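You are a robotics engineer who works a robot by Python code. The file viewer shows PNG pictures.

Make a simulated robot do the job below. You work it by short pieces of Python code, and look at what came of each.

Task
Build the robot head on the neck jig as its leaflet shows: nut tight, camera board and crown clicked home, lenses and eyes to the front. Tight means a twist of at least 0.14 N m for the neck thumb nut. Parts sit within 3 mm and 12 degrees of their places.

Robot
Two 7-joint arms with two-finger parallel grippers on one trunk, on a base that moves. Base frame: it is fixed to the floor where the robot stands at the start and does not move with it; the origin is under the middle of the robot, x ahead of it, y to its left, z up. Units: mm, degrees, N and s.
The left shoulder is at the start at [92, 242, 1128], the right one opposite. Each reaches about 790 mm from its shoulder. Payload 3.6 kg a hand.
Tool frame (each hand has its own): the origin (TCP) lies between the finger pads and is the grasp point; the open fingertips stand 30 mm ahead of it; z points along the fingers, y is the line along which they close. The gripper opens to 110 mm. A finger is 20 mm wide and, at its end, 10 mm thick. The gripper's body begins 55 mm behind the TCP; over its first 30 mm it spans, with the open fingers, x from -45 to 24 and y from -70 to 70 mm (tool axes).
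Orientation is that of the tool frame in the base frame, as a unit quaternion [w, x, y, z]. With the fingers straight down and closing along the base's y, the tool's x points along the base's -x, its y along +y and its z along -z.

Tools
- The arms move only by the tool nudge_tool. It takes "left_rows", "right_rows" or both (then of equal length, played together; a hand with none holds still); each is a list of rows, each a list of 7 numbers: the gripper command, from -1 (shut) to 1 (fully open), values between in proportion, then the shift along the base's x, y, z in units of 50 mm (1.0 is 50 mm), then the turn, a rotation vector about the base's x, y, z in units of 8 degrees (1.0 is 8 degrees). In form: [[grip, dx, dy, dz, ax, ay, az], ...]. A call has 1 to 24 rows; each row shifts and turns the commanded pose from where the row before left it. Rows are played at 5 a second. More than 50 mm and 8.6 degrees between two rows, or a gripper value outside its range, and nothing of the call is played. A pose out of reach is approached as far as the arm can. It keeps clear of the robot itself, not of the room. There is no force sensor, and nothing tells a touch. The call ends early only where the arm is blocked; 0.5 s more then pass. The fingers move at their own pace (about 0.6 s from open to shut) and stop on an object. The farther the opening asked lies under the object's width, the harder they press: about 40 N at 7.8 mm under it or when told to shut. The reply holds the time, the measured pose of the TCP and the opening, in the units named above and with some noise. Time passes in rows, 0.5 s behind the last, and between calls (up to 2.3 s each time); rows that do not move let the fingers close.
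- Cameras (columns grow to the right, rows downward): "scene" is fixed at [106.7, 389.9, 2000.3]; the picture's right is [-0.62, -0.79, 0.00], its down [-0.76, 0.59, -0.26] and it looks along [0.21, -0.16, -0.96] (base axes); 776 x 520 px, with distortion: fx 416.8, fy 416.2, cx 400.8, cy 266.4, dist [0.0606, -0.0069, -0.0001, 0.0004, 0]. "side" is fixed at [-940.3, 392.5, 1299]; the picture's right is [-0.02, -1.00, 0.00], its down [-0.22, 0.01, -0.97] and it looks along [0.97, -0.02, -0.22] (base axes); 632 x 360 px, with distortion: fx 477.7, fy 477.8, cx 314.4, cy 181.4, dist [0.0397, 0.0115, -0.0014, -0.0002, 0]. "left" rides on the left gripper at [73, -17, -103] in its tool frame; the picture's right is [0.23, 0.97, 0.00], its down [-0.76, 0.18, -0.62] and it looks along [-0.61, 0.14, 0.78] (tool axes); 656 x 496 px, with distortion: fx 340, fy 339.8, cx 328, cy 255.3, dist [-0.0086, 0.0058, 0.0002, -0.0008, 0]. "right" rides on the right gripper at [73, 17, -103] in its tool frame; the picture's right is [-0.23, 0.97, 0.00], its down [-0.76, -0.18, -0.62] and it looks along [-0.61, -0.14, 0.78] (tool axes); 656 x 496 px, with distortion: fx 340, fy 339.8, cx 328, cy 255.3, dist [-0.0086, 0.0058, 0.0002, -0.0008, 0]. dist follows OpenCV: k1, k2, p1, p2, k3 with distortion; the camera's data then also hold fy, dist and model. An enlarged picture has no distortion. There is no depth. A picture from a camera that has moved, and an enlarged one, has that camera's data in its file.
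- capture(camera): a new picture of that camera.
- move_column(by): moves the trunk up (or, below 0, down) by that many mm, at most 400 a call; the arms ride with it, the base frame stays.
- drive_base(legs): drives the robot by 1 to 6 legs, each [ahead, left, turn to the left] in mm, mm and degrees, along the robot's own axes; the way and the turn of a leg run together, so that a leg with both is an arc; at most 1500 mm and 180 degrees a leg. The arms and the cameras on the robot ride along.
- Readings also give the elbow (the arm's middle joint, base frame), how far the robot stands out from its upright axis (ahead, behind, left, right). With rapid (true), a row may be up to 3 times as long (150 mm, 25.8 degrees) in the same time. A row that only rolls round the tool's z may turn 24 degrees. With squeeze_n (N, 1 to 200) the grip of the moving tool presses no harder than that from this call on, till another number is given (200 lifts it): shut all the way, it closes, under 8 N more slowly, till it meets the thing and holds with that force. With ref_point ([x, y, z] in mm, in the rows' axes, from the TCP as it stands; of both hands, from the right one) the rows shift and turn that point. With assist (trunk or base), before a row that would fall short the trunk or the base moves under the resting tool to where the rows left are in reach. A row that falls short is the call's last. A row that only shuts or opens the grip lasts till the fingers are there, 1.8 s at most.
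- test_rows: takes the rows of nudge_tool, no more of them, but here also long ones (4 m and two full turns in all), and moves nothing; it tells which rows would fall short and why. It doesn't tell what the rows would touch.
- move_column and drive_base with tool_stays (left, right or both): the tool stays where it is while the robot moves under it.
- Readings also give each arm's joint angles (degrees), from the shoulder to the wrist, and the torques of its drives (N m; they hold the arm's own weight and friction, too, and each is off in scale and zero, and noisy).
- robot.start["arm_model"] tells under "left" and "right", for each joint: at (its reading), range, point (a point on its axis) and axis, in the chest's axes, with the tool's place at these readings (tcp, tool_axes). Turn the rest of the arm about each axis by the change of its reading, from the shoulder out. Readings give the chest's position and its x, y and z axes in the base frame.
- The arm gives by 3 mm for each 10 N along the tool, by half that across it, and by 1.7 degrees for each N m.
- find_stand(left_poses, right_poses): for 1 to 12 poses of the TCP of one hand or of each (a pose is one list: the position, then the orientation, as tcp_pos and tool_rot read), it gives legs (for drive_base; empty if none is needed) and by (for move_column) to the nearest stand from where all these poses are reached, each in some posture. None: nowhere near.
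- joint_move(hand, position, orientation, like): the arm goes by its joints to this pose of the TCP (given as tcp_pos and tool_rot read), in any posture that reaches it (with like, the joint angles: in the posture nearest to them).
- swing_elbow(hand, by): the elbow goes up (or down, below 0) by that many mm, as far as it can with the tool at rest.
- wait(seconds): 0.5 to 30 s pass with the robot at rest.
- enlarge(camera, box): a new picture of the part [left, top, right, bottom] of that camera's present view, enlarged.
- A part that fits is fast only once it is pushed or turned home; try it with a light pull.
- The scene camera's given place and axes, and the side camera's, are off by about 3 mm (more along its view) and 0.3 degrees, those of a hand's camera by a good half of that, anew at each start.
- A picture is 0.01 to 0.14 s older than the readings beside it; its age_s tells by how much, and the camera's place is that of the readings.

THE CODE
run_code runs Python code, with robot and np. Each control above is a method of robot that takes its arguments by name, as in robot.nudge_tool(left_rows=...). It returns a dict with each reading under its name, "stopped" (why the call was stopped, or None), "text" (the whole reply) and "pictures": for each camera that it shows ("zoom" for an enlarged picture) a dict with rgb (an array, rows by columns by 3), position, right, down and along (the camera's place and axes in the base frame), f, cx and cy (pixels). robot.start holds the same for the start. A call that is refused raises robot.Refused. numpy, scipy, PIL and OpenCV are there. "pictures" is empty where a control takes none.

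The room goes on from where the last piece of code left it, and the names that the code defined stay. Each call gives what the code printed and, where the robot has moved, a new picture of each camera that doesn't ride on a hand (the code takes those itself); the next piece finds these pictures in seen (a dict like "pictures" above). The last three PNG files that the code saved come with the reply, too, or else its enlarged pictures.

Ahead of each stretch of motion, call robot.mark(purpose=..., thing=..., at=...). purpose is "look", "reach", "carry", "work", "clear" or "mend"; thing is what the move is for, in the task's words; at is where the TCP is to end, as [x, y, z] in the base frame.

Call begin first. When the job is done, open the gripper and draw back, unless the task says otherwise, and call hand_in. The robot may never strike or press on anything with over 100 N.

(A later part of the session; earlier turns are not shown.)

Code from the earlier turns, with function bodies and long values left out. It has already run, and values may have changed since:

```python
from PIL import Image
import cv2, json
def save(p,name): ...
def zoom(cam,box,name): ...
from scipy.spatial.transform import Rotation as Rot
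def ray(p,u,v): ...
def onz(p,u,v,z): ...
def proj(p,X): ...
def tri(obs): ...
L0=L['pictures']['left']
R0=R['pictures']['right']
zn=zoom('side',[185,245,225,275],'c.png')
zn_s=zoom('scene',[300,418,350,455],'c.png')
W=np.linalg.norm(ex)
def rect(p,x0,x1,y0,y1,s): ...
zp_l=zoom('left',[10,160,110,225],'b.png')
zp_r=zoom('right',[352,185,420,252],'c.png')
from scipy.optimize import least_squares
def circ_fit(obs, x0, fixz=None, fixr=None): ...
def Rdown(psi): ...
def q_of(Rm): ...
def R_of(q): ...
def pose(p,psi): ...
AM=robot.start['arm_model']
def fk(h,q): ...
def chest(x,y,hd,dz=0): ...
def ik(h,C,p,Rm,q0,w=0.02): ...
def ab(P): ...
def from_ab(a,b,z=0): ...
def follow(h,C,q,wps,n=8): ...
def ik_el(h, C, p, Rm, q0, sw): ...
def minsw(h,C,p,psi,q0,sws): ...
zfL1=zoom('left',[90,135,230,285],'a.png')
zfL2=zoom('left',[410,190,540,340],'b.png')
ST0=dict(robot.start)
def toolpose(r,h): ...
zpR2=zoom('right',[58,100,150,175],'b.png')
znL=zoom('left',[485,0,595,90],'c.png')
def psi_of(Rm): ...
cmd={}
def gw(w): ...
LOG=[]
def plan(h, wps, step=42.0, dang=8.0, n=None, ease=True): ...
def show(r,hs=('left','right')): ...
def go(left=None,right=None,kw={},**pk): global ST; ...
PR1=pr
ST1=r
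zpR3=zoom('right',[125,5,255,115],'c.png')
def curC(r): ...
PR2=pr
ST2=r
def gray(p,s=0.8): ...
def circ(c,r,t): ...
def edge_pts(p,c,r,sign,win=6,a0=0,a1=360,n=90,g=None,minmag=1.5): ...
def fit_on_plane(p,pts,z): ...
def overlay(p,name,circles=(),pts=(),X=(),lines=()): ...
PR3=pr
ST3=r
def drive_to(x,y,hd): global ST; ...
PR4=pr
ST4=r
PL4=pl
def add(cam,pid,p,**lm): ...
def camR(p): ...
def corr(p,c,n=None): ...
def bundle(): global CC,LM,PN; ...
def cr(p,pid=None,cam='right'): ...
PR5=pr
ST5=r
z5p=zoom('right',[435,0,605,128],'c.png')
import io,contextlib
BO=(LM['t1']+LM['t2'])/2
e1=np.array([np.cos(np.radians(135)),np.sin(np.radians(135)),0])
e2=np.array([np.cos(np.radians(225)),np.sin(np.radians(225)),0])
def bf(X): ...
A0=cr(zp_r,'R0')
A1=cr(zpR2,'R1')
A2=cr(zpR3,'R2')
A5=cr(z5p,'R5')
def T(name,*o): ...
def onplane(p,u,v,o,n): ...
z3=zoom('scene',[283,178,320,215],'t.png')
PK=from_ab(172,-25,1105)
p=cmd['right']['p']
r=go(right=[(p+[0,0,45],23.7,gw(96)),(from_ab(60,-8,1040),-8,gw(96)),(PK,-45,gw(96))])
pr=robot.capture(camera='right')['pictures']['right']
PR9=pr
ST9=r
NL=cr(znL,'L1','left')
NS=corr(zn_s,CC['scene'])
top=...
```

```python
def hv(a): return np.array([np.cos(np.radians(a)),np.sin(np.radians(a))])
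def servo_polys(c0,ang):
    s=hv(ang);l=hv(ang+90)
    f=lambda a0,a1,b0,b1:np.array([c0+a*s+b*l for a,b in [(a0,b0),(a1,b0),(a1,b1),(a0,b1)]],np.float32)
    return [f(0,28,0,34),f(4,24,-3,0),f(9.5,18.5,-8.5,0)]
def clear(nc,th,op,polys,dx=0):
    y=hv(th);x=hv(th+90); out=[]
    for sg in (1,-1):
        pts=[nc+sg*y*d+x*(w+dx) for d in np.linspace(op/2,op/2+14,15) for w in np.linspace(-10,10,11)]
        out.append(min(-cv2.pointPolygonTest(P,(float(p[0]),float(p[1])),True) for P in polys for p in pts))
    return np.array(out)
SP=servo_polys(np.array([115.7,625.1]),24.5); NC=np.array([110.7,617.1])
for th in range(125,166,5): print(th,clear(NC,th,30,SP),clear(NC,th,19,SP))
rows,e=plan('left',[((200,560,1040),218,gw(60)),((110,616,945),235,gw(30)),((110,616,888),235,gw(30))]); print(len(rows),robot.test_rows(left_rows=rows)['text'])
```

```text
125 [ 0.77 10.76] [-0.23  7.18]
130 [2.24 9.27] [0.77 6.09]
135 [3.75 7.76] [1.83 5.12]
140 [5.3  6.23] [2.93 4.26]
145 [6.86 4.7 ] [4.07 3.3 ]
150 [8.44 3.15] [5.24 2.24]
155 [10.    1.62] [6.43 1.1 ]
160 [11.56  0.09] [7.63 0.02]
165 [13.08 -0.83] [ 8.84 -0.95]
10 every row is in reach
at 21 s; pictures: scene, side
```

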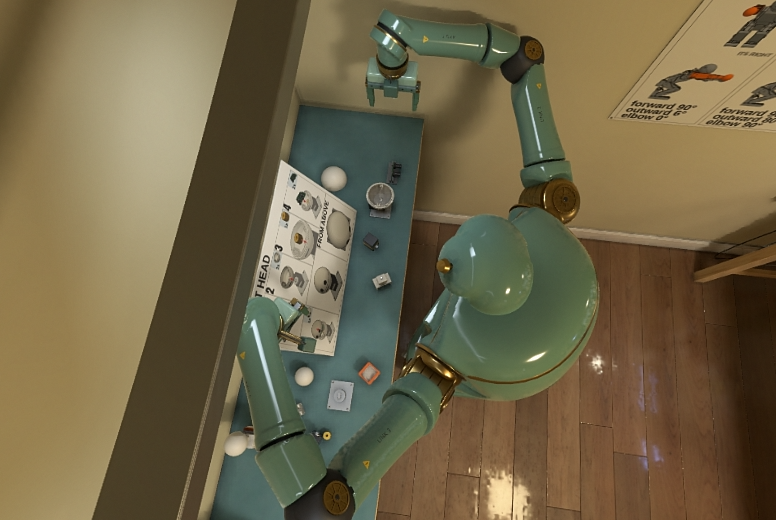

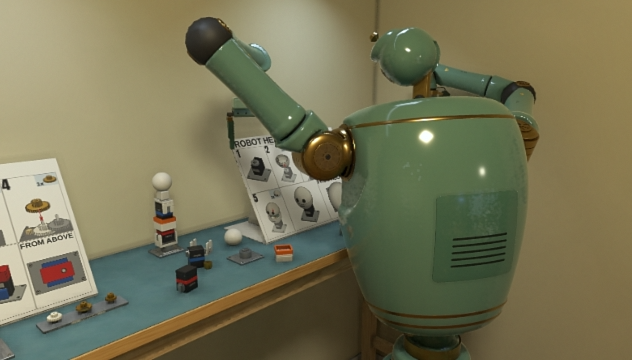

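```python
robot.mark(purpose='reach',thing='neck thumb nut',at=[111,617,888])
r=go(left=[((190,570,1040),218,gw(60)),((112,616,962),232,gw(32)),((110.7,617,940),232,gw(32))])
pl=robot.capture(camera='left')['pictures']['left'];save(pl,'a.png'); PL10=pl; ST10=r
zn10=zoom('left',[230,70,430,260],'b.png')
```

```text
t 23.6 stopped None
left tcp [109.7 614.3 940.1] cmd [110.7 617.  940. ] psi 232.0/232.0 z [  0.05  -0.1  -57.3 ] w 32.1 
   q [66.3, 132.3, -73.1, 140.2, 119.4, -77.6, 67.5] tq [-2.34, 7.01, 5.1, -1.3, -0.04, -0.18, 0.05] elbow ab [-787.39 -173.83 1243.8 ]
at 24 s; pictures: scene, side, a.png, b.png
```

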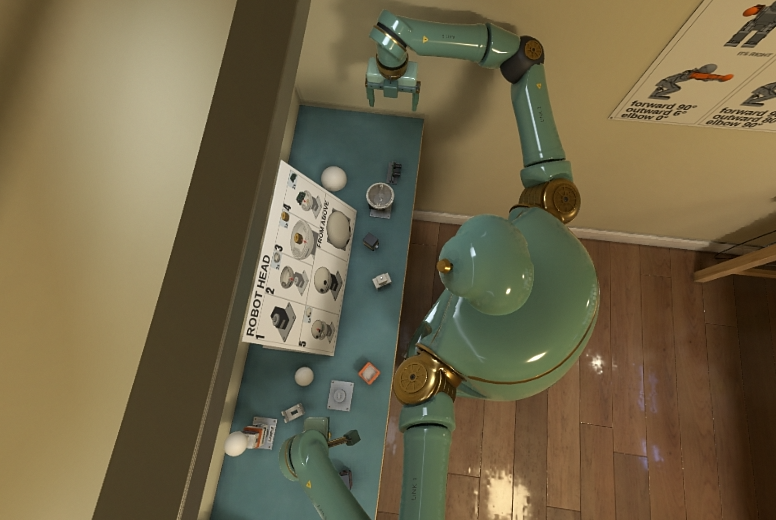

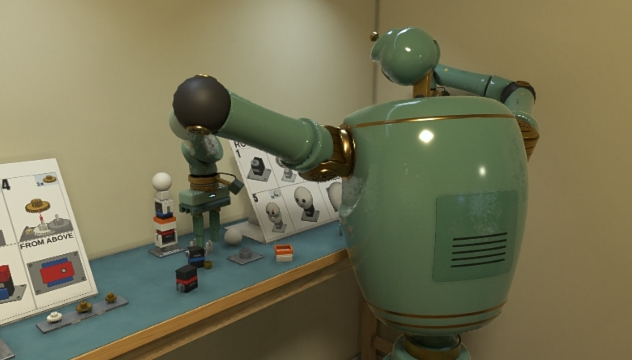

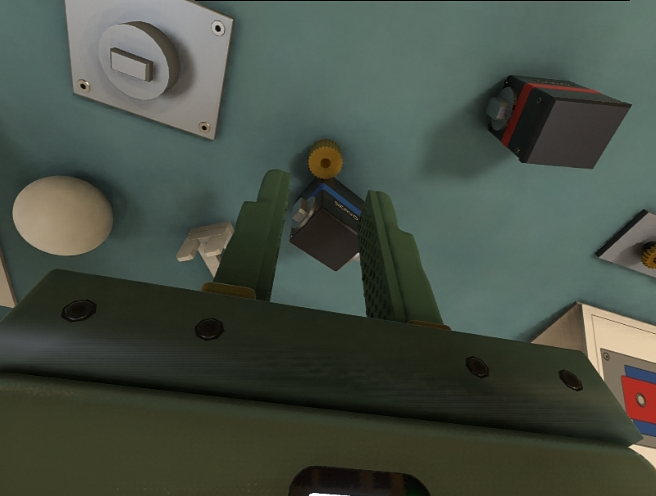

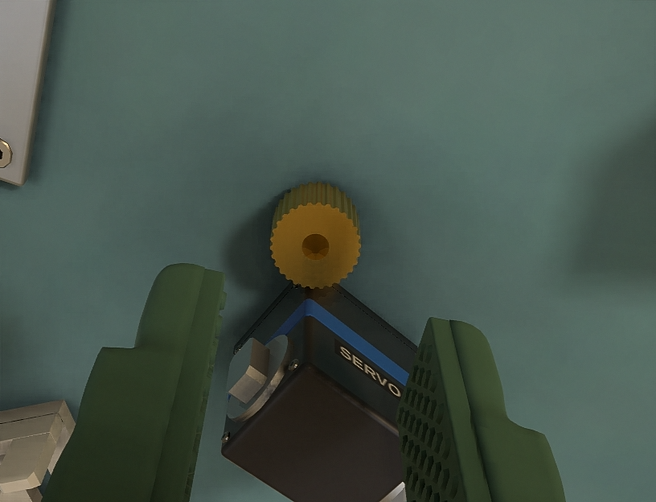

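```python
zn10b=zoom('left',[275,125,385,235],'a.png')
add('left','L10',zn10,nut=(315.5,246))
add('left','L10',zn10,sv0=(305,357,3)); add('left','L1',znL,sv0=(372,172,3)); add('scene','S',zn_s,sv0=(326,278,3))
with contextlib.redirect_stdout(io.StringIO()): bundle()
print(CC['left'],PN['L10'],LM['nut'],LM['sv0'])
def tooldir(z,r,h,u,v):
    q=corr(z,CC[h]); o,d=ray(q,u,v)
    # camera-fixed tool axes from the mean mount rotation
    return MR[h]@(camR(q).T@d)
MR={};MP={}
for h,lst in [('right',[(R0,ST0),(PR1,ST1),(PR2,ST2),(PR3,ST3),(PR4,ST4),(PR5,ST5),(PR9,ST9)]),('left',[(L0,ST0),(PL4,ST4),(PL10,ST10)])]:
    Rs=[];Ps=[]
    for pp,rr in lst:
        p,Rm=toolpose(rr,h); q=corr(pp,CC[h]); Rs.append(Rm.T@camR(q)); Ps.append(Rm.T@(q['position']-p))
    MR[h]=Rot.from_matrix(Rs).mean().as_matrix(); MP[h]=np.mean(Ps,0); print(h,MP[h],np.std(Ps,0))
for H_ in [133,134,135]:
    print(H_,[ (lambda d:(d*H_/d[2])[:2])(tooldir(z,None,'left',u,v)) for z,u,v in [(zfL1,443,59),(zfL2,250,60),(zn10,223,272),(zn10,430,318),(zfL1,444,200),(zfL2,191,171),(zn10,397,420)]])
q=cr(zn10,'L10','left'); print(q['position'], Rdown(232).T@(LM['nut']-q['position']))
```

```text
[ 1.32 -0.17 -0.17  0.03  0.03 -0.  ] [ 0.08  0.16  0.17  0.   -0.01  0.  ] [110.73 617.01 865.49] [115.92 625.43 895.9 ]
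right [  74.8    16.88 -106.13] [0.53 1.06 0.89]
left [  72.74  -15.74 -104.46] [0.56 0.98 0.45]
133 [array([-63.94, -40.26]), array([-64.12,  72.5 ]), array([-63.89,  -1.22]), array([-64.22,  33.37]), array([-83.55, -40.36]), array([-83.22,  72.48]), array([-84.99,  33.69])]
134 [array([-64.42, -40.56]), array([-64.6 ,  73.04]), array([-64.37,  -1.23]), array([-64.7 ,  33.62]), array([-84.18, -40.67]), array([-83.84,  73.02]), array([-85.63,  33.95])]
135 [array([-64.9 , -40.86]), array([-65.09,  73.59]), array([-64.85,  -1.23]), array([-65.19,  33.87]), array([-84.81, -40.97]), array([-84.47,  73.57]), array([-86.26,  34.2 ])]
[  76.48  547.9  1044.79] [-75.54  15.55 179.3 ]
at 24 s; pictures: a.png
```

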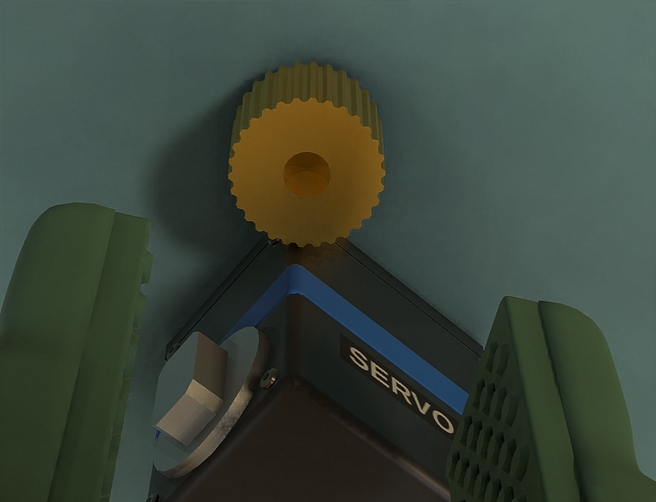

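```python
p=cmd['left']['p']
r=go(left=[(p+[1.5,1.3,-20],232,gw(30)),(p+[1.5,1.3,-54.5],232,gw(30))],step=20)
zn11=zoom('left',[268,150,388,260],'a.png'); ST11=r
```

```text
t 24.8 stopped None
left tcp [111.  616.3 885.1] cmd [112.2 618.3 885.5] psi 232.0/232.0 z [ -0.05  -0.15 -57.3 ] w 30.1 
   q [66.5, 126.0, -84.3, 138.4, 105.4, -70.0, 69.6] tq [-1.23, 7.24, 4.82, -0.31, 0.04, -0.15, 0.0] elbow ab [-795.77 -143.46 1221.2 ]
at 25 s; pictures: scene, side, a.png
```

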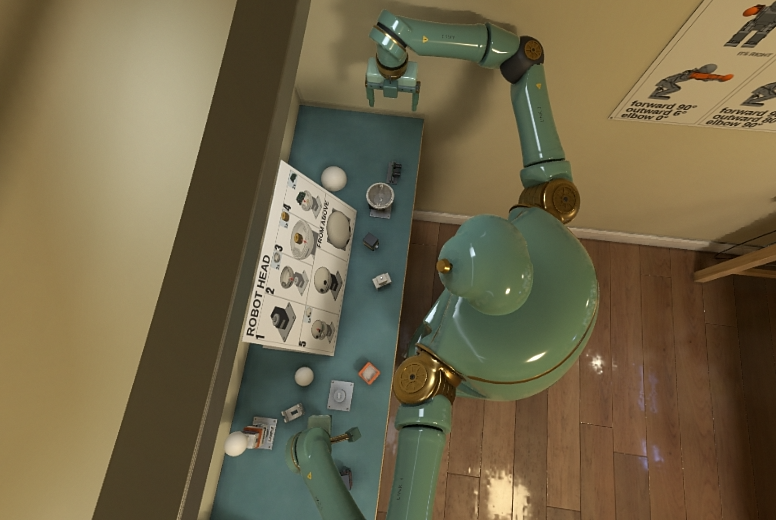

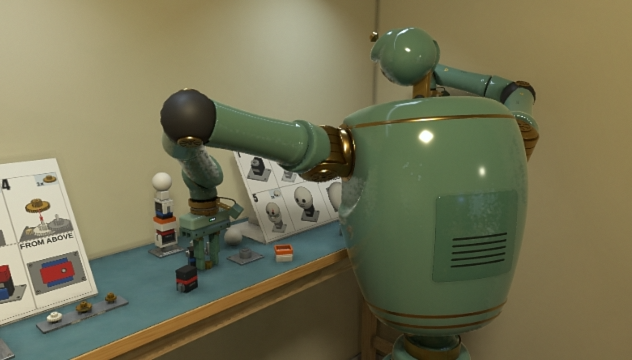

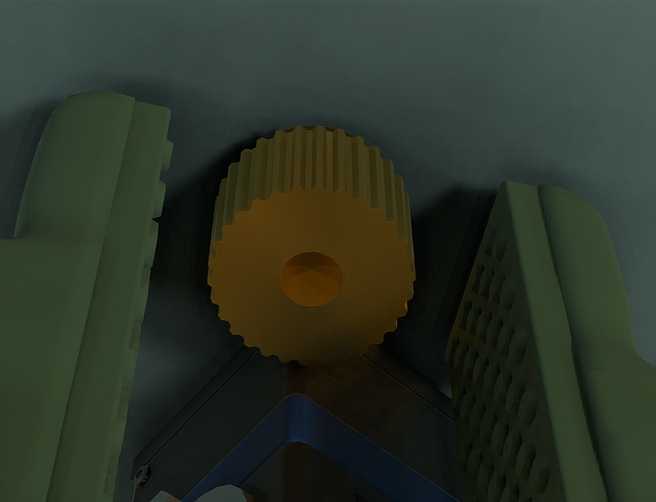

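```python
CAMT={'left':np.array([73.2,-16.0,-102.6])}
def toolpic(z,h):
    # picture with camera pose in the tool frame (z flipped so that 'up' is +z: coordinates x, -y, -z)
    F=np.diag([1,-1,-1.]); Rm=F@MR[h]; q=dict(z); q.update(position=F@CAMT[h],right=Rm[:,0],down=Rm[:,1],along=Rm[:,2]); return q
q=toolpic(zn11,'left')
np11=[(208,280),(415,280),(311,187),(312,365),(235,215),(390,218)]
for d in [20,22,24]: print(d,fit_on_plane(q,np11,-d),onz(q,311.5,279,-d))
q0=toolpic(zn10b,'left'); print(fit_on_plane(q0,[(229,172),(386,172),(307,98),(307,248)],-(179.3-102.6)))
print(zn10b['position'],zn11['position'])
for zb in [36,37,38,39]: print(zb,onz(q,311,125,-zb))
```

```text
20 (array([0.46, 0.45, 9.5 ]), np.float64(0.016692104636371496)) [  0.52   0.46 -20.  ]
22 (array([-0.73,  0.2 ,  9.65]), np.float64(0.016952490195457415)) [ -0.67   0.21 -22.  ]
24 (array([-1.92, -0.06,  9.81]), np.float64(0.0172123232454382)) [ -1.85  -0.05 -24.  ]
(array([-2.95, -0.55,  9.6 ]), np.float64(0.024003270170004143))
[  77.7  547.4 1044.6] [ 80.9 549.1 989.1]
36 [  7.9    2.29 -36.  ]
37 [  7.43   2.19 -37.  ]
38 [  6.95   2.09 -38.  ]
39 [  6.48   2.   -39.  ]
at 25 s; pictures: none, as the robot has not moved
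```

```python
r=robot.nudge_tool(left_rows=[[-1,0,0,0,0,0,0]],squeeze_n=18); cmd['left']['g']=-1; ST=r; show(r,['left'])
zn12=zoom('left',[268,150,388,260],'a.png')
p=cmd['left']['p']
WN=[(p+[-1,-1.5,22],232,-1),(p+[-1,-3,55],232,-1),(from_ab(-560,15,985),232,-1),(from_ab(-100,-5,1000),240,-1),((524,129,985),245,-1)]
rows,e=plan('left',WN); print(len(rows),robot.test_rows(left_rows=rows)['text'])
CB=chest(41.9,103.7,16.3); q=np.array(r['left_joint angles'])
for a in [-560,-460,-360,-260,-160,-60,-8]:
    q,e,pts=ik_el('left',CB,from_ab(a,5,995),Rdown(235),q,70); print(a,q.round(),round(e,1),ab(pts[3]).round())
```

```text
t 26.0 stopped None
left tcp [110.9 616.1 885.4] cmd [112.2 618.3 885.5] psi 232.0/232.0 z [ -0.11  -0.31 -57.3 ] w 18.0 
   q [66.4, 126.0, -84.1, 138.5, 105.5, -70.1, 69.7] tq [-1.72, 6.41, 4.89, -0.72, 0.05, -0.19, 0.03] elbow ab [-797.28 -144.78 1222.3 ]
18 left hand would fall short: row 3, 4, 5, 6, 7, 8, 9, 10, 11, 12, 13, 14, 15, 16, 17, 18 (row 3: joint 4 at its end (1 is at the shoulder); short by 22.0 mm and 0.0 degrees; another posture of the arm reaches the last pose; with assist the robot looks for a place from which the rows are in reach)
-560 [ 59. 128. -46. 144. 143. -91.  88.] 46.3 [-783. -138. 1260.]
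-460 [  6. 115.  15. 144. 143. -92. 120.] 50.6 [-724.   11. 1261.]
-360 [-37. 128.  61. 144. 137. -89. 147.] 12.5 [-621.   96. 1256.]
-260 [-50. 145.  74. 132. 134. -90. 157.] 0.0 [-516.  125. 1248.]
-160 [-65. 147.  87. 122. 131. -98. 157.] 62.7 [-495.  143. 1190.]
-60 [-66. 147.  86. 118. 125. -88. 149.] 141.6 [-494.  144. 1185.]
-8 [-66. 147.  86. 116. 122. -83. 145.] 184.0 [-494.  144. 1184.]
at 26 s; pictures: scene, side, a.png
```

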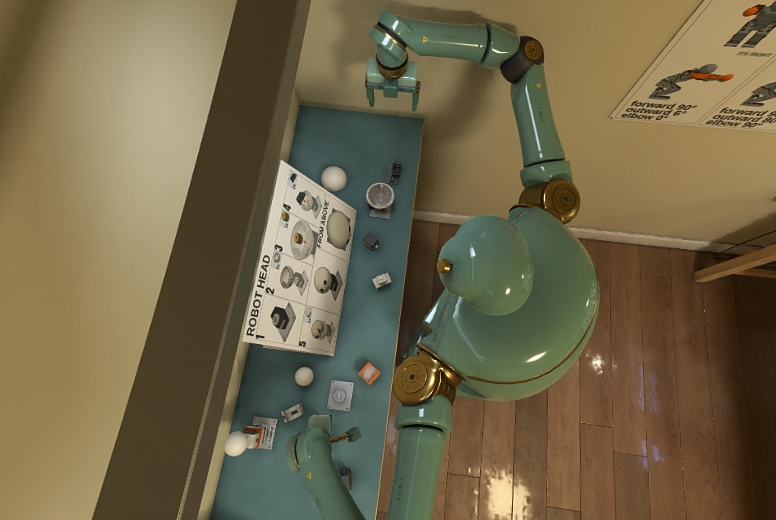

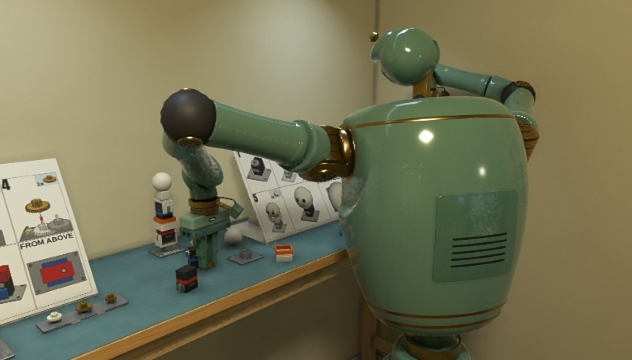

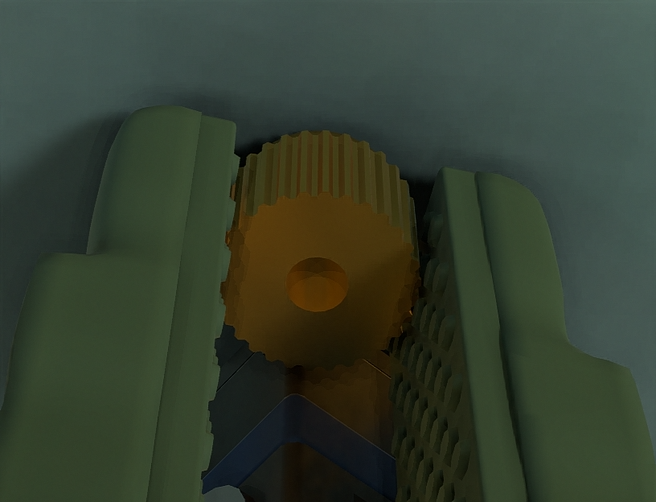

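```python
print(ab(CB[0]+CB[1]@np.array(AM['left']['point'][1])),ab(p))
for zz,bb in [(1000,85),(1030,80),(980,90),(1060,75)]:
  for ps in [225,200]:
    WN=[(p+[0,0,22],232,-1),(p+[0,0,55],232,-1),(from_ab(-570,bb-8,zz-25),228,-1),(from_ab(-480,bb,zz),ps,-1),(from_ab(-380,bb-20,zz),ps,-1),(from_ab(-90,5,1000),ps+10,-1),((524,129,985),ps+15,-1)]
    rows,e=plan('left',WN); print(zz,bb,ps,len(rows),robot.test_rows(left_rows=rows)['text'][:260])
```

```text
[-500.71 -163.74 1127.06] [-644.95   55.94  885.5 ]
1000 85 225 19 every row is in reach
1000 85 200 20 every row is in reach
1030 80 225 19 every row is in reach
1030 80 200 20 every row is in reach
980 90 225 18 every row is in reach
980 90 200 20 every row is in reach
1060 75 225 19 left hand would fall short: row 14, 15, 16, 17, 18, 19 (row 14: joint 2 at its end (1 is at the shoulder); short by 37.0 mm and 1.0 degrees; another posture of the arm reaches the last pose; with assist the robot looks for a place from which the rows are in re
1060 75 200 21 left hand would fall short: row 16, 17, 18, 19, 20, 21 (row 16: joint 2 at its end (1 is at the shoulder); short by 41.0 mm and 1.0 degrees; another posture of the arm reaches the last pose; with assist the robot looks for a place from which the rows are in re
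at 26 s; pictures: scene, side
```

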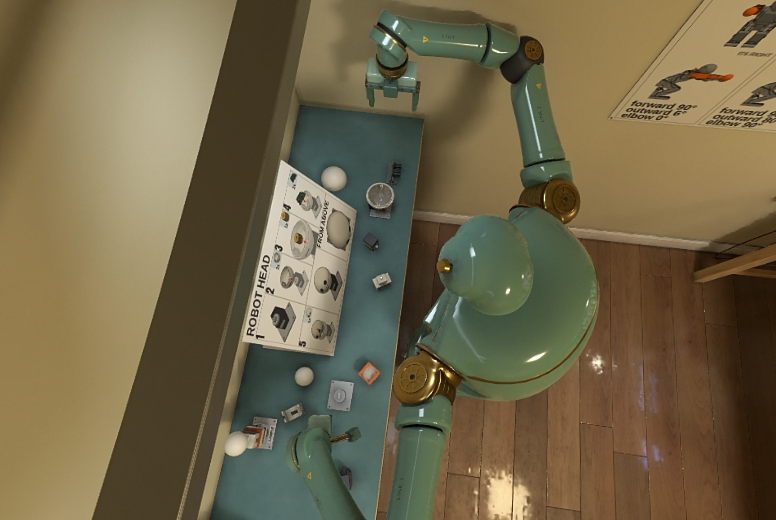

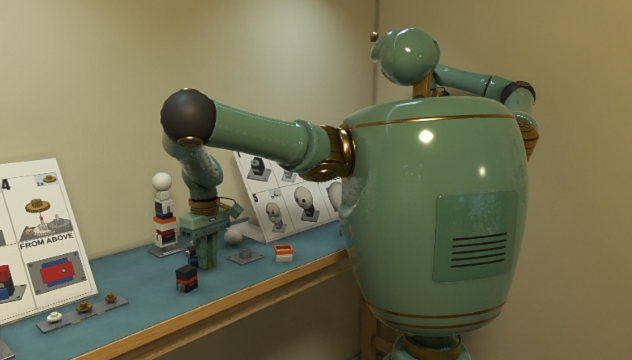

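```python
WN=[(p+[-1,-1.5,15],232,-1),(p+[-1,-1.5,55],232,-1),(from_ab(-570,80,965),228,-1),(from_ab(-480,88,990),225,-1),(from_ab(-380,68,990),225,-1),(from_ab(-90,8,990),236,-1),((525.3,130.5,980),242,-1)]
rows,e=plan('left',WN); t=robot.test_rows(left_rows=rows)['text']; print(len(rows),t)
if t.startswith('every'):
    robot.mark(purpose='carry',thing='neck thumb nut onto the stud',at=[524,129,946])
    r=go(left=WN)
    pl=robot.capture(camera='left')['pictures']['left'];save(pl,'a.png'); PL13=pl; ST13=r
    zn13=zoom('left',[235,75,415,250],'b.png')
    pr=robot.capture(camera='right')['pictures']['right'];save(pr,'c.png')
```

```text
18 every row is in reach
t 30.3 stopped None
left tcp [525.4 131.  981.3] cmd [525.3 130.5 980. ] psi 242.1/242.0 z [  0.04   0.16 -57.3 ] w 18.0 
   q [110.4, -7.4, -92.3, 73.3, 133.9, -108.5, 161.2] tq [14.22, 1.27, 6.64, -1.53, 0.04, -0.04, -0.03] elbow ab [-289.06   67.04 1173.4 ]
at 30 s; pictures: scene, side, a.png, b.png, c.png
```

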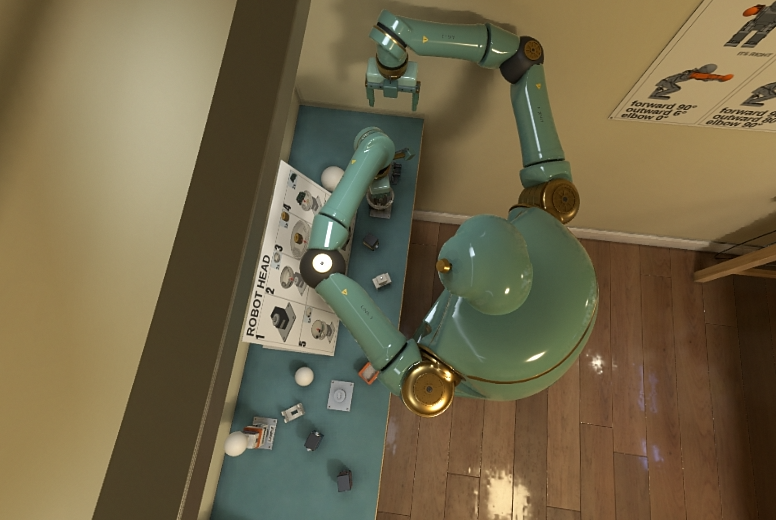

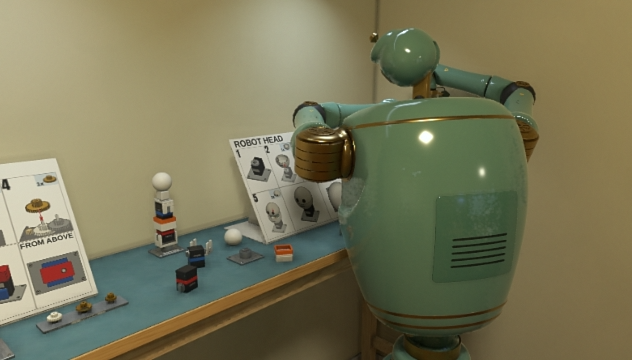

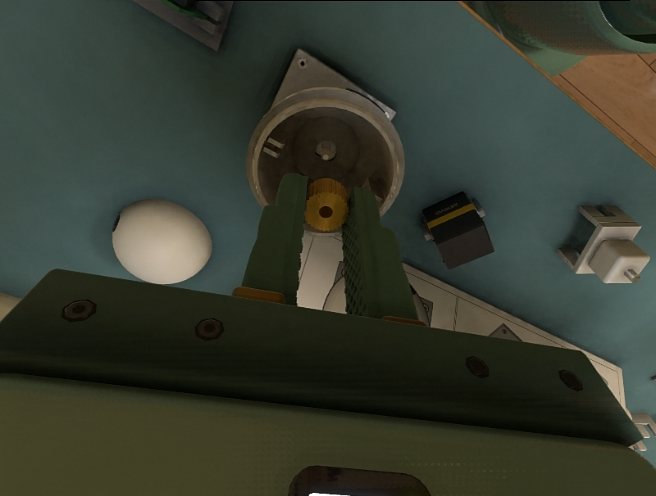

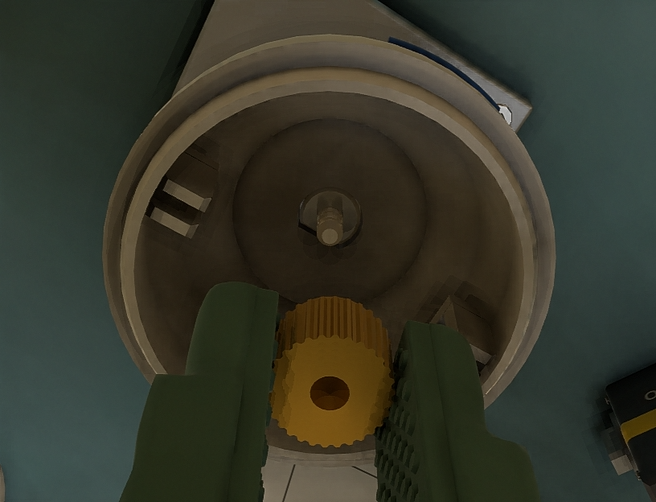

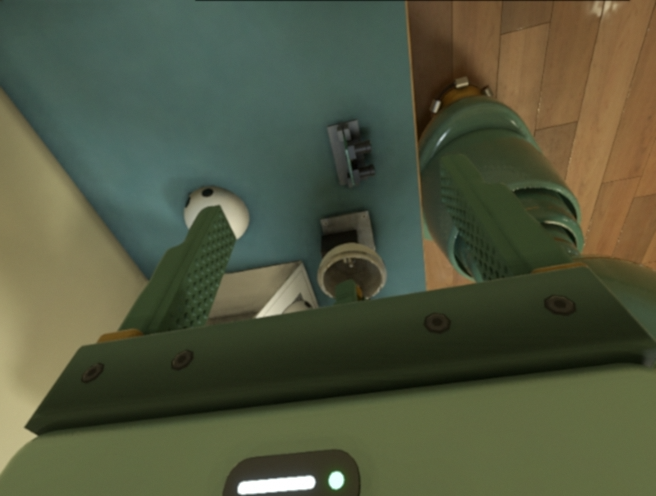

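```python
def fit3(p,pts,c0,r):
    # horizontal circle of known radius: solve centre x,y,z
    O=np.array(p['position']); D=np.array([ray(p,u,v)[1] for u,v in pts])
    def res(c):
        X=O+D*((c[2]-O[2])/D[:,2])[:,None]; return np.linalg.norm(X[:,:2]-c[:2],axis=1)-r
    s=least_squares(res,c0,loss='cauchy',f_scale=.06); return s.x,np.median(np.abs(s.fun)),int((np.abs(s.fun)<.15).sum())
def lipfit(q,name=None,c=None,R_=32.4,sign=+1):
    c=np.array([524.1,128.9,934.1]) if c is None else np.array(c,float); g=gray(q)
    for win in (12,5,3):
        pts=edge_pts(q,c,R_,sign,win=win,g=g,n=150,minmag=1.5); c,e,n=fit3(q,pts,c,R_)
    if name: overlay(q,name,circles=[(c,R_)],pts=pts)
    return c,e,n
def bright(p,k=2.2): return Image.fromarray(np.clip(p['rgb'].astype(float)*k,0,255).astype(np.uint8))
q=cr(zn13,None,'left')
c0,_,_=fit3(q,[(135,262),(524,262),(330,91),(190,146),(470,140)],[524,129,934],32.4); print(c0)
c,e,n=lipfit(q,'a.png',c0); print('lip',c,e,n)
zs13=zoom('left',[285,130,365,240],'t.png'); bright(zs13).save('b.png'); qs=cr(zs13,None,'left')
print(q['position'], onz(q,329.5,236,c[2]-24.1))
add('left','L13',zoom('left',[280,45,410,135],'c.png'))
```

```text
[524.92 128.23 935.08]
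lip [525.09 128.15 935.11] 0.0023714661395359826 117
[ 505.46   58.31 1085.52] [524.99 127.88 911.01]
at 30 s; pictures: t.png, b.png, c.png
```

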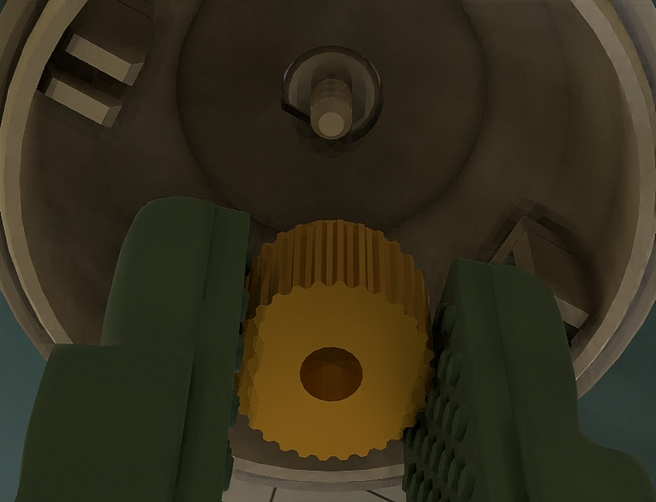

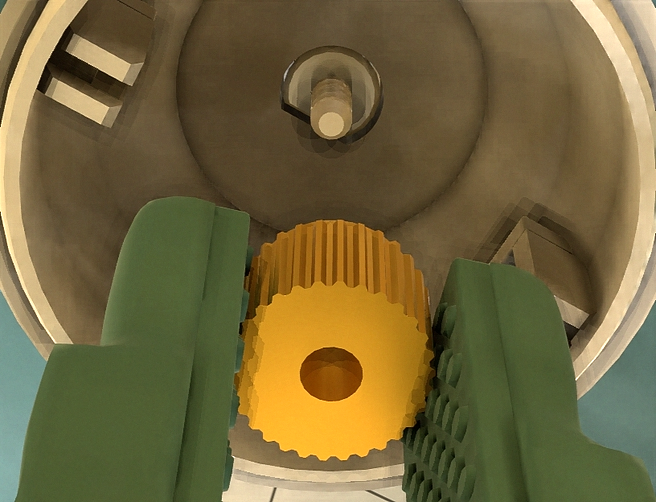

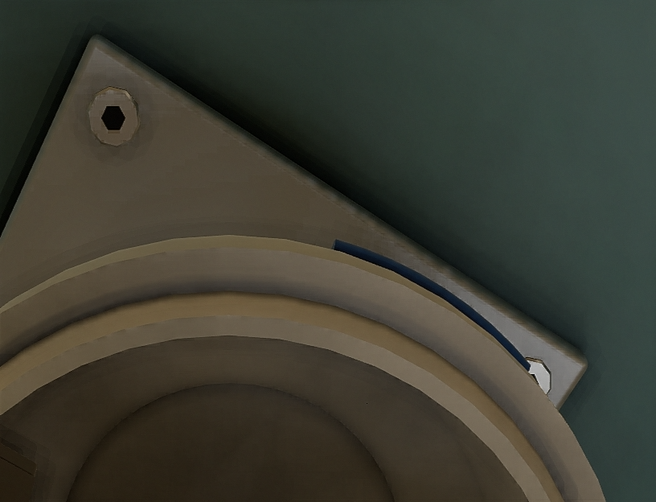

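```python
cz=qs['position'][2]
for d in [122.8,123.8,124.8]: print(d,onz(qs,331.5,374,cz-d),fit_on_plane(qs,[(234,372),(435,372),(331,281),(333,461)],cz-d)[0],fit_on_plane(qs,[(300,374),(363,374),(331,346.5),(331,401.5)],cz-d)[0])
print('stud',onz(qs,331,124,911.0), 'boss',fit_on_plane(qs,[(280,95),(383,95),(331,45),(331,141)],902.4))
print(onz(toolpic(zs13,'left'),331.5,374,-21.2), onz(toolpic(zn12,'left'),317,285,-21.2))
Rm=Rdown(242.1); print('tool axis',qs['position']-Rm@CAMT['left'])
```

```text
122.8 [525.36 130.44 962.72] [525.13 130.61   9.45] [525.37 130.48   2.93]
123.8 [525.52 131.03 961.72] [525.29 131.2    9.53] [525.53 131.06   2.95]
124.8 [525.68 131.61 960.72] [525.45 131.79   9.6 ] [525.69 131.65   2.97]
stud [524.97 127.9  911.  ] boss (array([524.88, 127.68,   6.13]), np.float64(0.1372645309458771))
[ -0.48  -0.37 -21.2 ] [ -0.71  -0.33 -21.2 ]
tool axis [525.57 130.49 982.92]
at 30 s; pictures: none, as the robot has not moved
```

```python
NUTD=124.2
def nutcheck(tag='a',box=[225,75,425,265]):
    z=robot.enlarge(camera='left',box=box)['pictures']['zoom']; q=cr(z,None,'left')
    best=None
    for dz in (0,-1.5,1.5):
        for dx,dy in [(0,0),(1.2,0),(-1.2,0),(0,1.2),(0,-1.2)]:
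            try: c,e,n=lipfit(q,None,[524.6+dx,128.5+dy,934.6+dz])
            except Exception as ex: continue
            if best is None or n>best[2]: best=(c,e,n)
    c,e,n=best
    Rt=camR(q)@MR['left'].T
    tcp=q['position']-Rt@CAMT['left']
    q2=dict(q); q2['rgb']=np.array(bright(z,2.0)); overlay(q2,tag+'.png',circles=[(c,32.4)])
    rel=tcp-c+[0,0,934.1]
    print('lip',c,n,'| tool axis minus bowl axis',rel[:2],'tips z',rel[2]-30)
    return q,c,rel
p=cmd['left']['p']
r=go(left=[(p+[-.55,-3.1,-8],242,-1),(p+[-.55,-3.1,-17],242,-1)],step=12)
q,c,rel=nutcheck(); print('nut',onz(cr(zoom('left',[285,130,365,240],'t.png'),None,'left'),331.5,374,q['position'][2]-NUTD)[:2]-c[:2])
```

```text
t 31.1 stopped None
left tcp [524.8 127.7 963.2] cmd [524.75 127.4  963.  ] psi 242.2/242.0 z [ -0.1   -0.06 -57.3 ] w 18.0 
   q [107.1, -7.6, -92.1, 73.6, 130.5, -107.8, 161.3] tq [14.63, 1.14, 6.55, -1.09, 0.07, -0.13, -0.01] elbow ab [-287.66   65.89 1157.2 ]
lip [523.92 126.9  933.54] 112 | tool axis minus bowl axis [-0.2  -0.53] tips z 933.3574318819275
nut [-0.3   0.01]
at 31 s; pictures: scene, side, a.png, t.png
```

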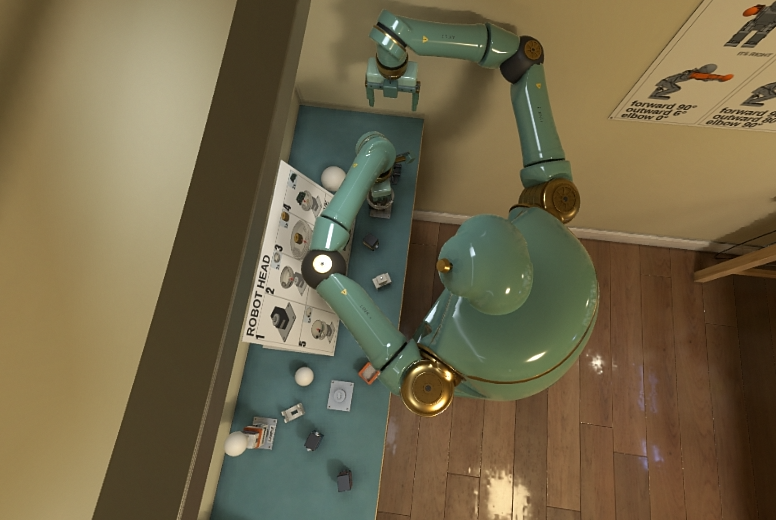

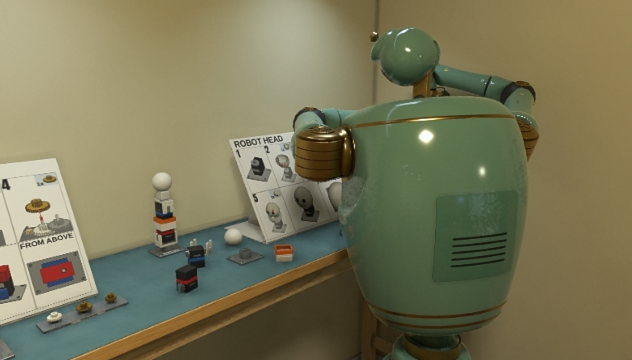

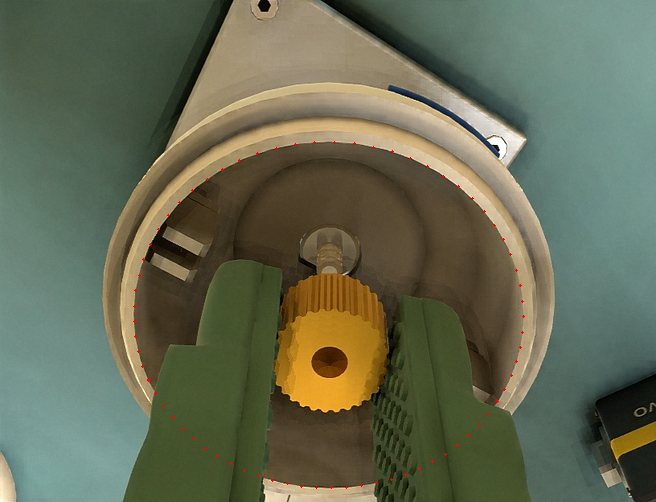

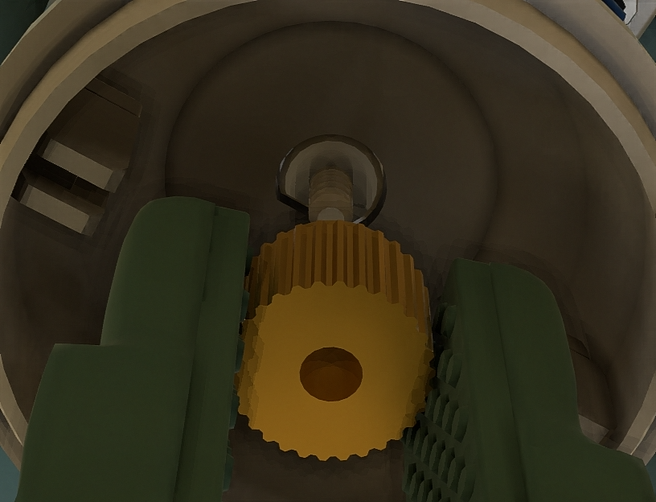

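```python
robot.mark(purpose='work',thing='neck thumb nut',at=[525,127,938])
p=cmd['left']['p']
r=go(left=[(p+[.2,-.1,-14],242,-1)],n=2,ease=False) if False else None
rows=[[-1,.2/50,-.1/50,-8/50,0,0,0],[-1,0,0,-6/50,0,0,0],[-1,0,0,-3.5/50,0,0,0],[-1,0,0,-2.5/50,0,0,0]]
def rows_left(rows,**kw):
    global ST
    r=robot.nudge_tool(left_rows=rows,**kw); a=np.array(rows)
    cmd['left']['p']=cmd['left']['p']+a[:,1:4].sum(0)*50; cmd['left']['psi']+=a[:,6].sum()*8; cmd['left']['g']=a[-1,0]
    ST=r; LOG.append({k:v for k,v in r.items() if k!='pictures'}); show(r,['left'])
    if r['stopped']: print(r['text'])
    return r
r=rows_left(rows)
q,c,rel=nutcheck(box=[215,90,435,300]); z=zoom('left',[285,130,365,240],'t.png'); bright(z).save('t.png')
zr=zoom('right',[312,235,392,300],'b.png')
```

```text
t 32.9 stopped None
left tcp [522.6 128.2 943.2] cmd [524.95 127.3  943.  ] psi 242.2/242.0 z [ -0.1   -0.06 -57.3 ] w 18.0 
   q [104.9, -7.4, -93.1, 74.1, 127.6, -105.8, 160.7] tq [14.46, 0.82, 6.56, -1.0, 0.08, -0.09, 0.01] elbow ab [-289.27   67.68 1144.7 ]
lip [524.16 128.29 935.15] 104 | tool axis minus bowl axis [-0.9  -0.14] tips z 912.9673717478477
at 33 s; pictures: scene, side, a.png, t.png, b.png
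```

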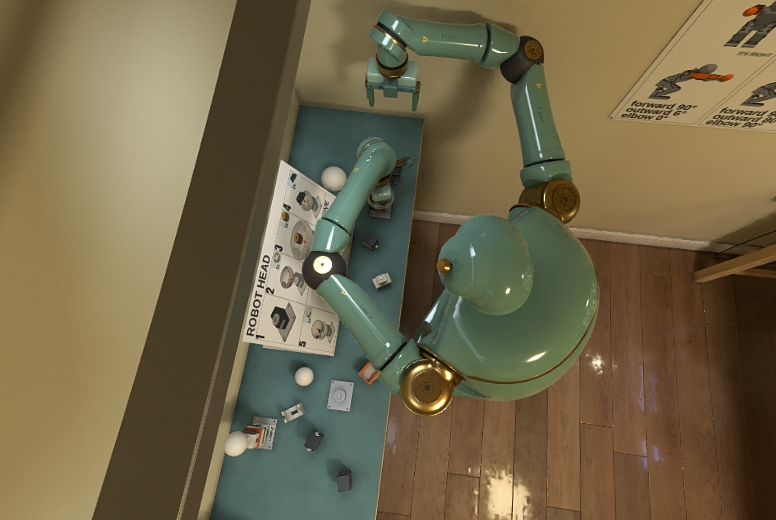

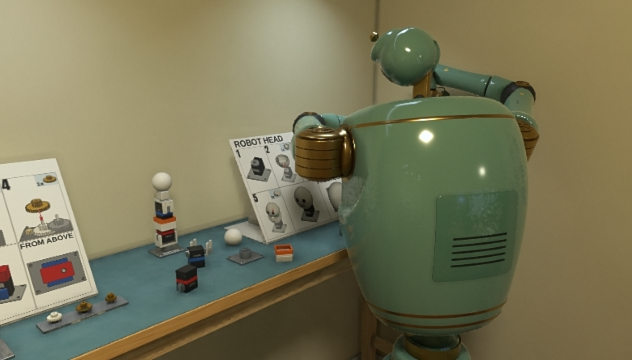

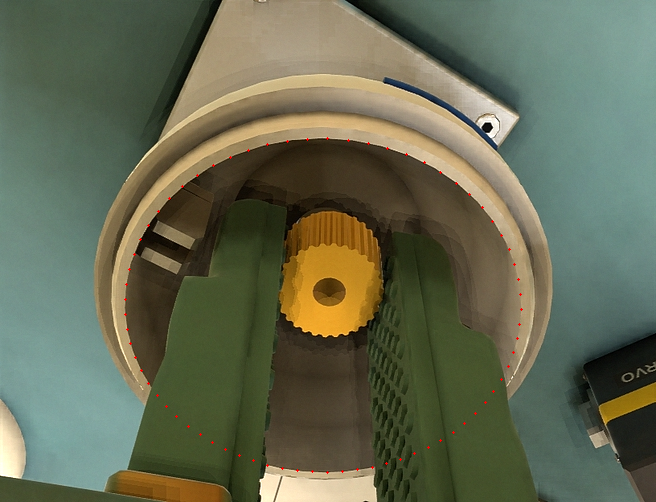

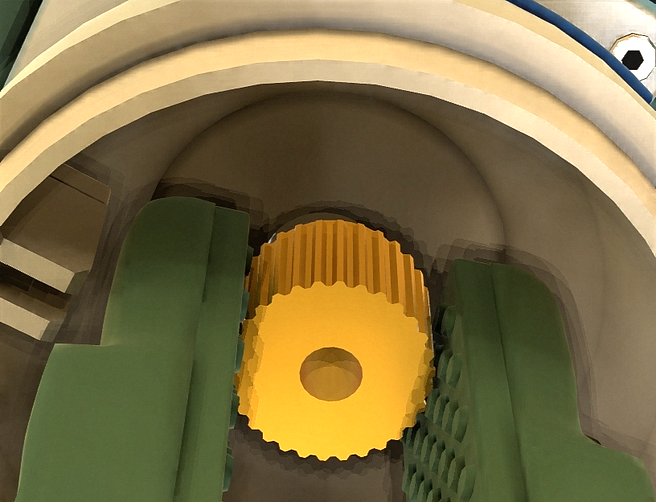

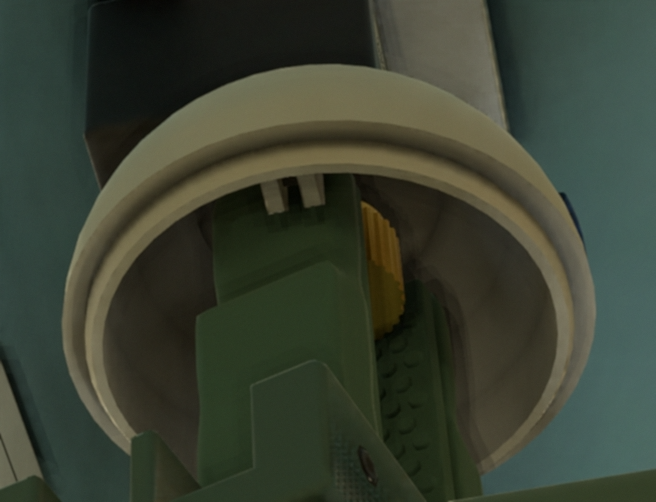

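```python
r=rows_left([[-1,.6/50,-.1/50,-1.5/50,0,0,0],[-1,0,0,-1.5/50,0,0,0]])
q,c,rel=nutcheck(box=[215,90,435,300]); z=zoom('left',[285,130,365,240],'t.png'); bright(z).save('t.png')
```

```text
t 33.5 stopped None
left tcp [522.6 127.8 943.1] cmd [525.55 127.2  940.  ] psi 242.2/242.0 z [ -0.1   -0.06 -57.3 ] w 18.0 
   q [104.8, -7.6, -93.2, 73.8, 127.6, -105.8, 160.6] tq [11.89, -0.45, 4.67, -1.29, -0.23, 0.04, 0.03] elbow ab [-287.95   65.33 1144.4 ]
lip [524.26 128.25 935.16] 104 | tool axis minus bowl axis [-0.93 -0.65] tips z 912.8231531683318
at 34 s; pictures: scene, side, a.png, t.png
```

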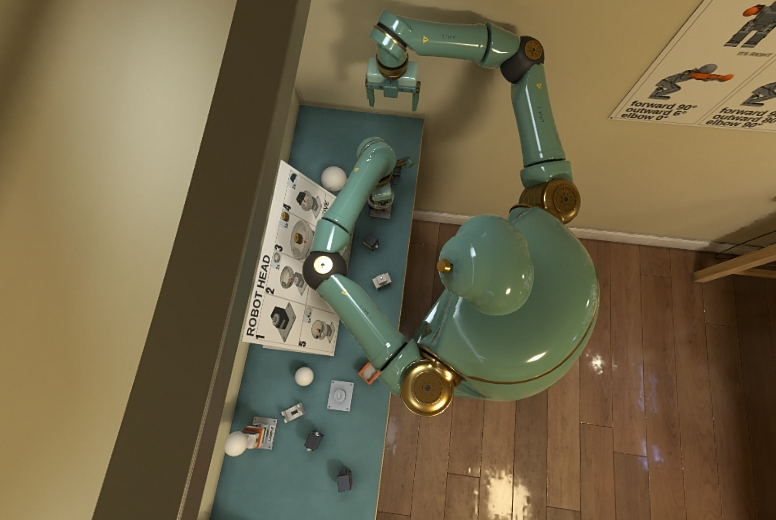

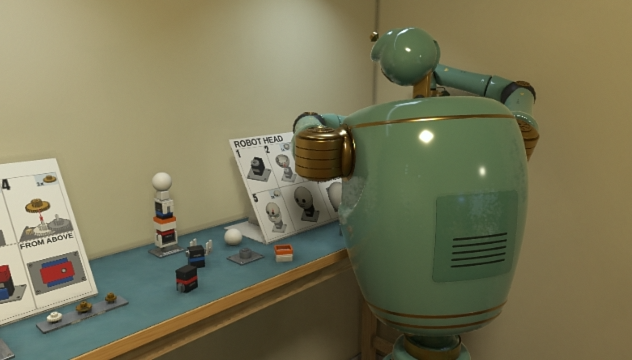

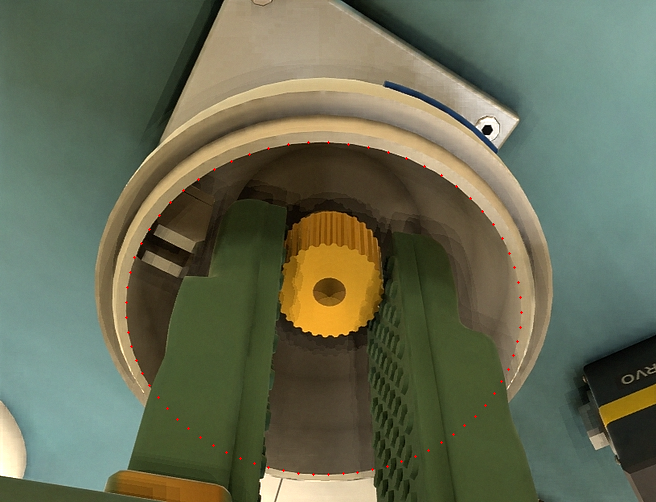

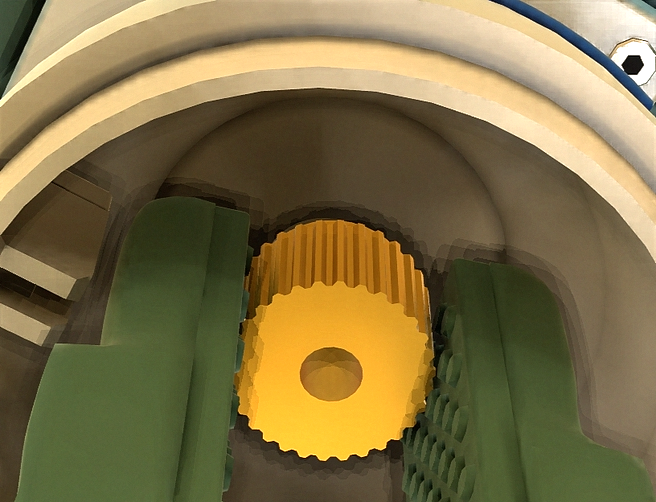

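```python
rows=[[-1,.4/50,.3/50,1.0/50,0,0,-1]]+[[-1,0,0,0,0,0,-2.5]]*5
print(robot.test_rows(left_rows=rows)['text'])
r=rows_left(rows)
q,c,rel=nutcheck(box=[215,90,435,300]); z=zoom('left',[285,130,365,240],'t.png'); bright(z).save('t.png')
```

```text
every row is in reach
t 35.2 stopped None
left tcp [524.5 128.1 942.6] cmd [525.95 127.5  941.  ] psi 133.7/134.0 z [ -0.04  -0.11 -57.3 ] w 18.0 
   q [91.1, -9.1, -75.6, 73.5, 120.9, -127.8, 62.8] tq [12.56, -1.12, 5.18, 0.52, -0.12, -0.35, -0.02] elbow ab [-286.89   60.08 1079.5 ]
lip [524.25 128.31 934.9 ] 111 | tool axis minus bowl axis [ 0.21 -2.28] tips z 912.6621629752976
at 35 s; pictures: scene, side, a.png, t.png
```

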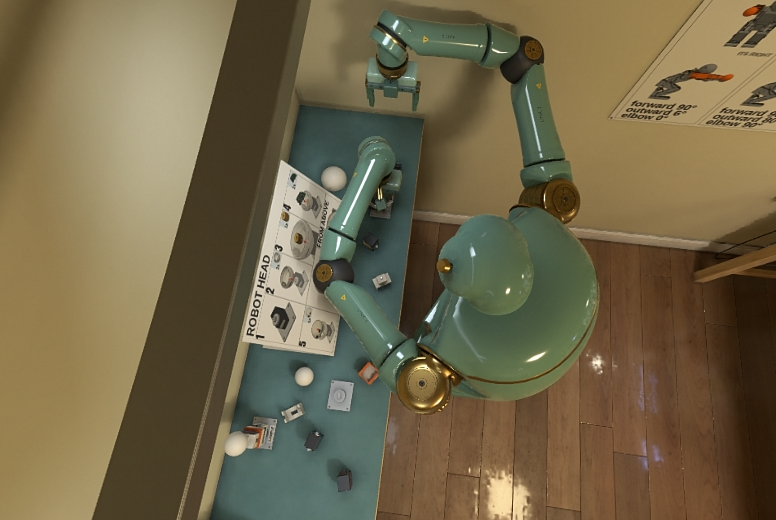

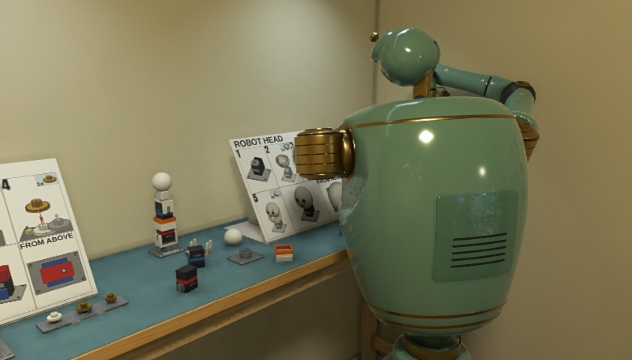

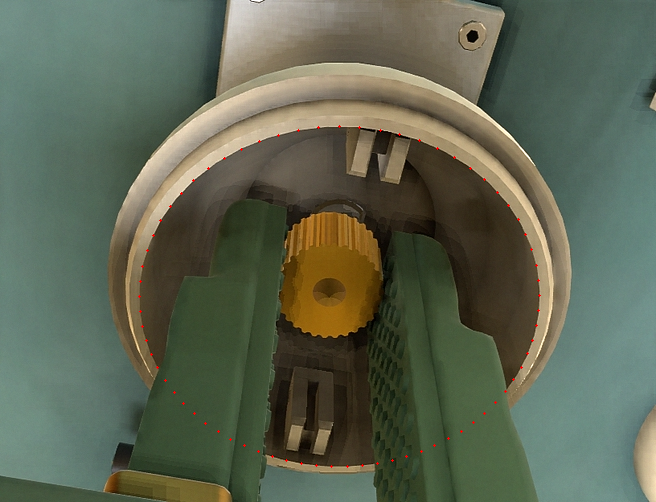

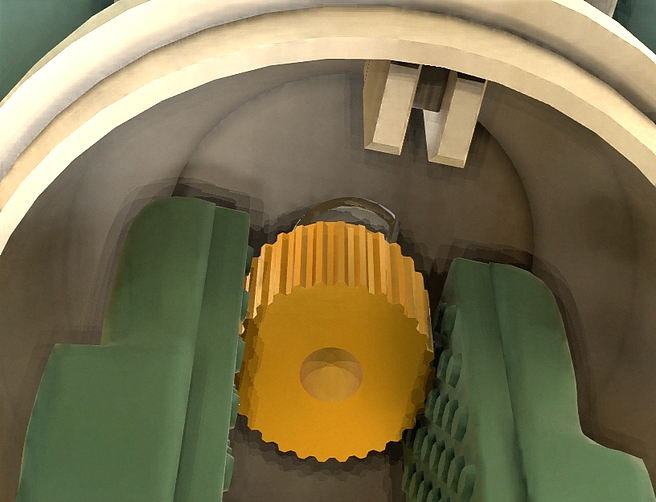

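```python
def nutrel(q,c):
    z=robot.enlarge(camera='left',box=[285,130,365,240])['pictures']['zoom']; bright(z).save('t.png')
    X=onz(cr(z,None,'left'),331.5,374,q['position'][2]-NUTD); print('nut minus bowl axis',X[:2]-c[:2],'nut top z',X[2]-c[2]+934.1); return X[:2]-c[:2]
d=nutrel(q,c)
robot.mark(purpose='mend',thing='neck thumb nut, off the stud axis',at=[524,129,943])
r=rows_left([[-1,0,0,2.5/50,0,0,0],[-1,float(-d[0]-.1)/50,float(-d[1]-.15)/50,0,0,0,0]])
q,c,rel=nutcheck(box=[215,90,435,300]); d=nutrel(q,c)
```

```text
nut minus bowl axis [ 0.84 -2.5 ] nut top z 921.2159907296171
t 35.9 stopped None
left tcp [522.4 128.4 942.1] cmd [525.01 129.85 943.5 ] psi 133.8/134.0 z [  0.    0.  -57.3] w 18.0 
   q [91.3, -8.7, -75.8, 74.2, 121.3, -127.8, 63.4] tq [14.99, -2.17, 5.95, 0.64, 0.08, -0.19, 0.03] elbow ab [-286.25   60.57 1079.6 ]
lip [524.07 129.83 935.08] 107 | tool axis minus bowl axis [-0.89 -0.22] tips z 913.0570477026251
nut minus bowl axis [-0.26 -0.4 ] nut top z 921.6426172057747
at 36 s; pictures: scene, side, a.png, t.png
```

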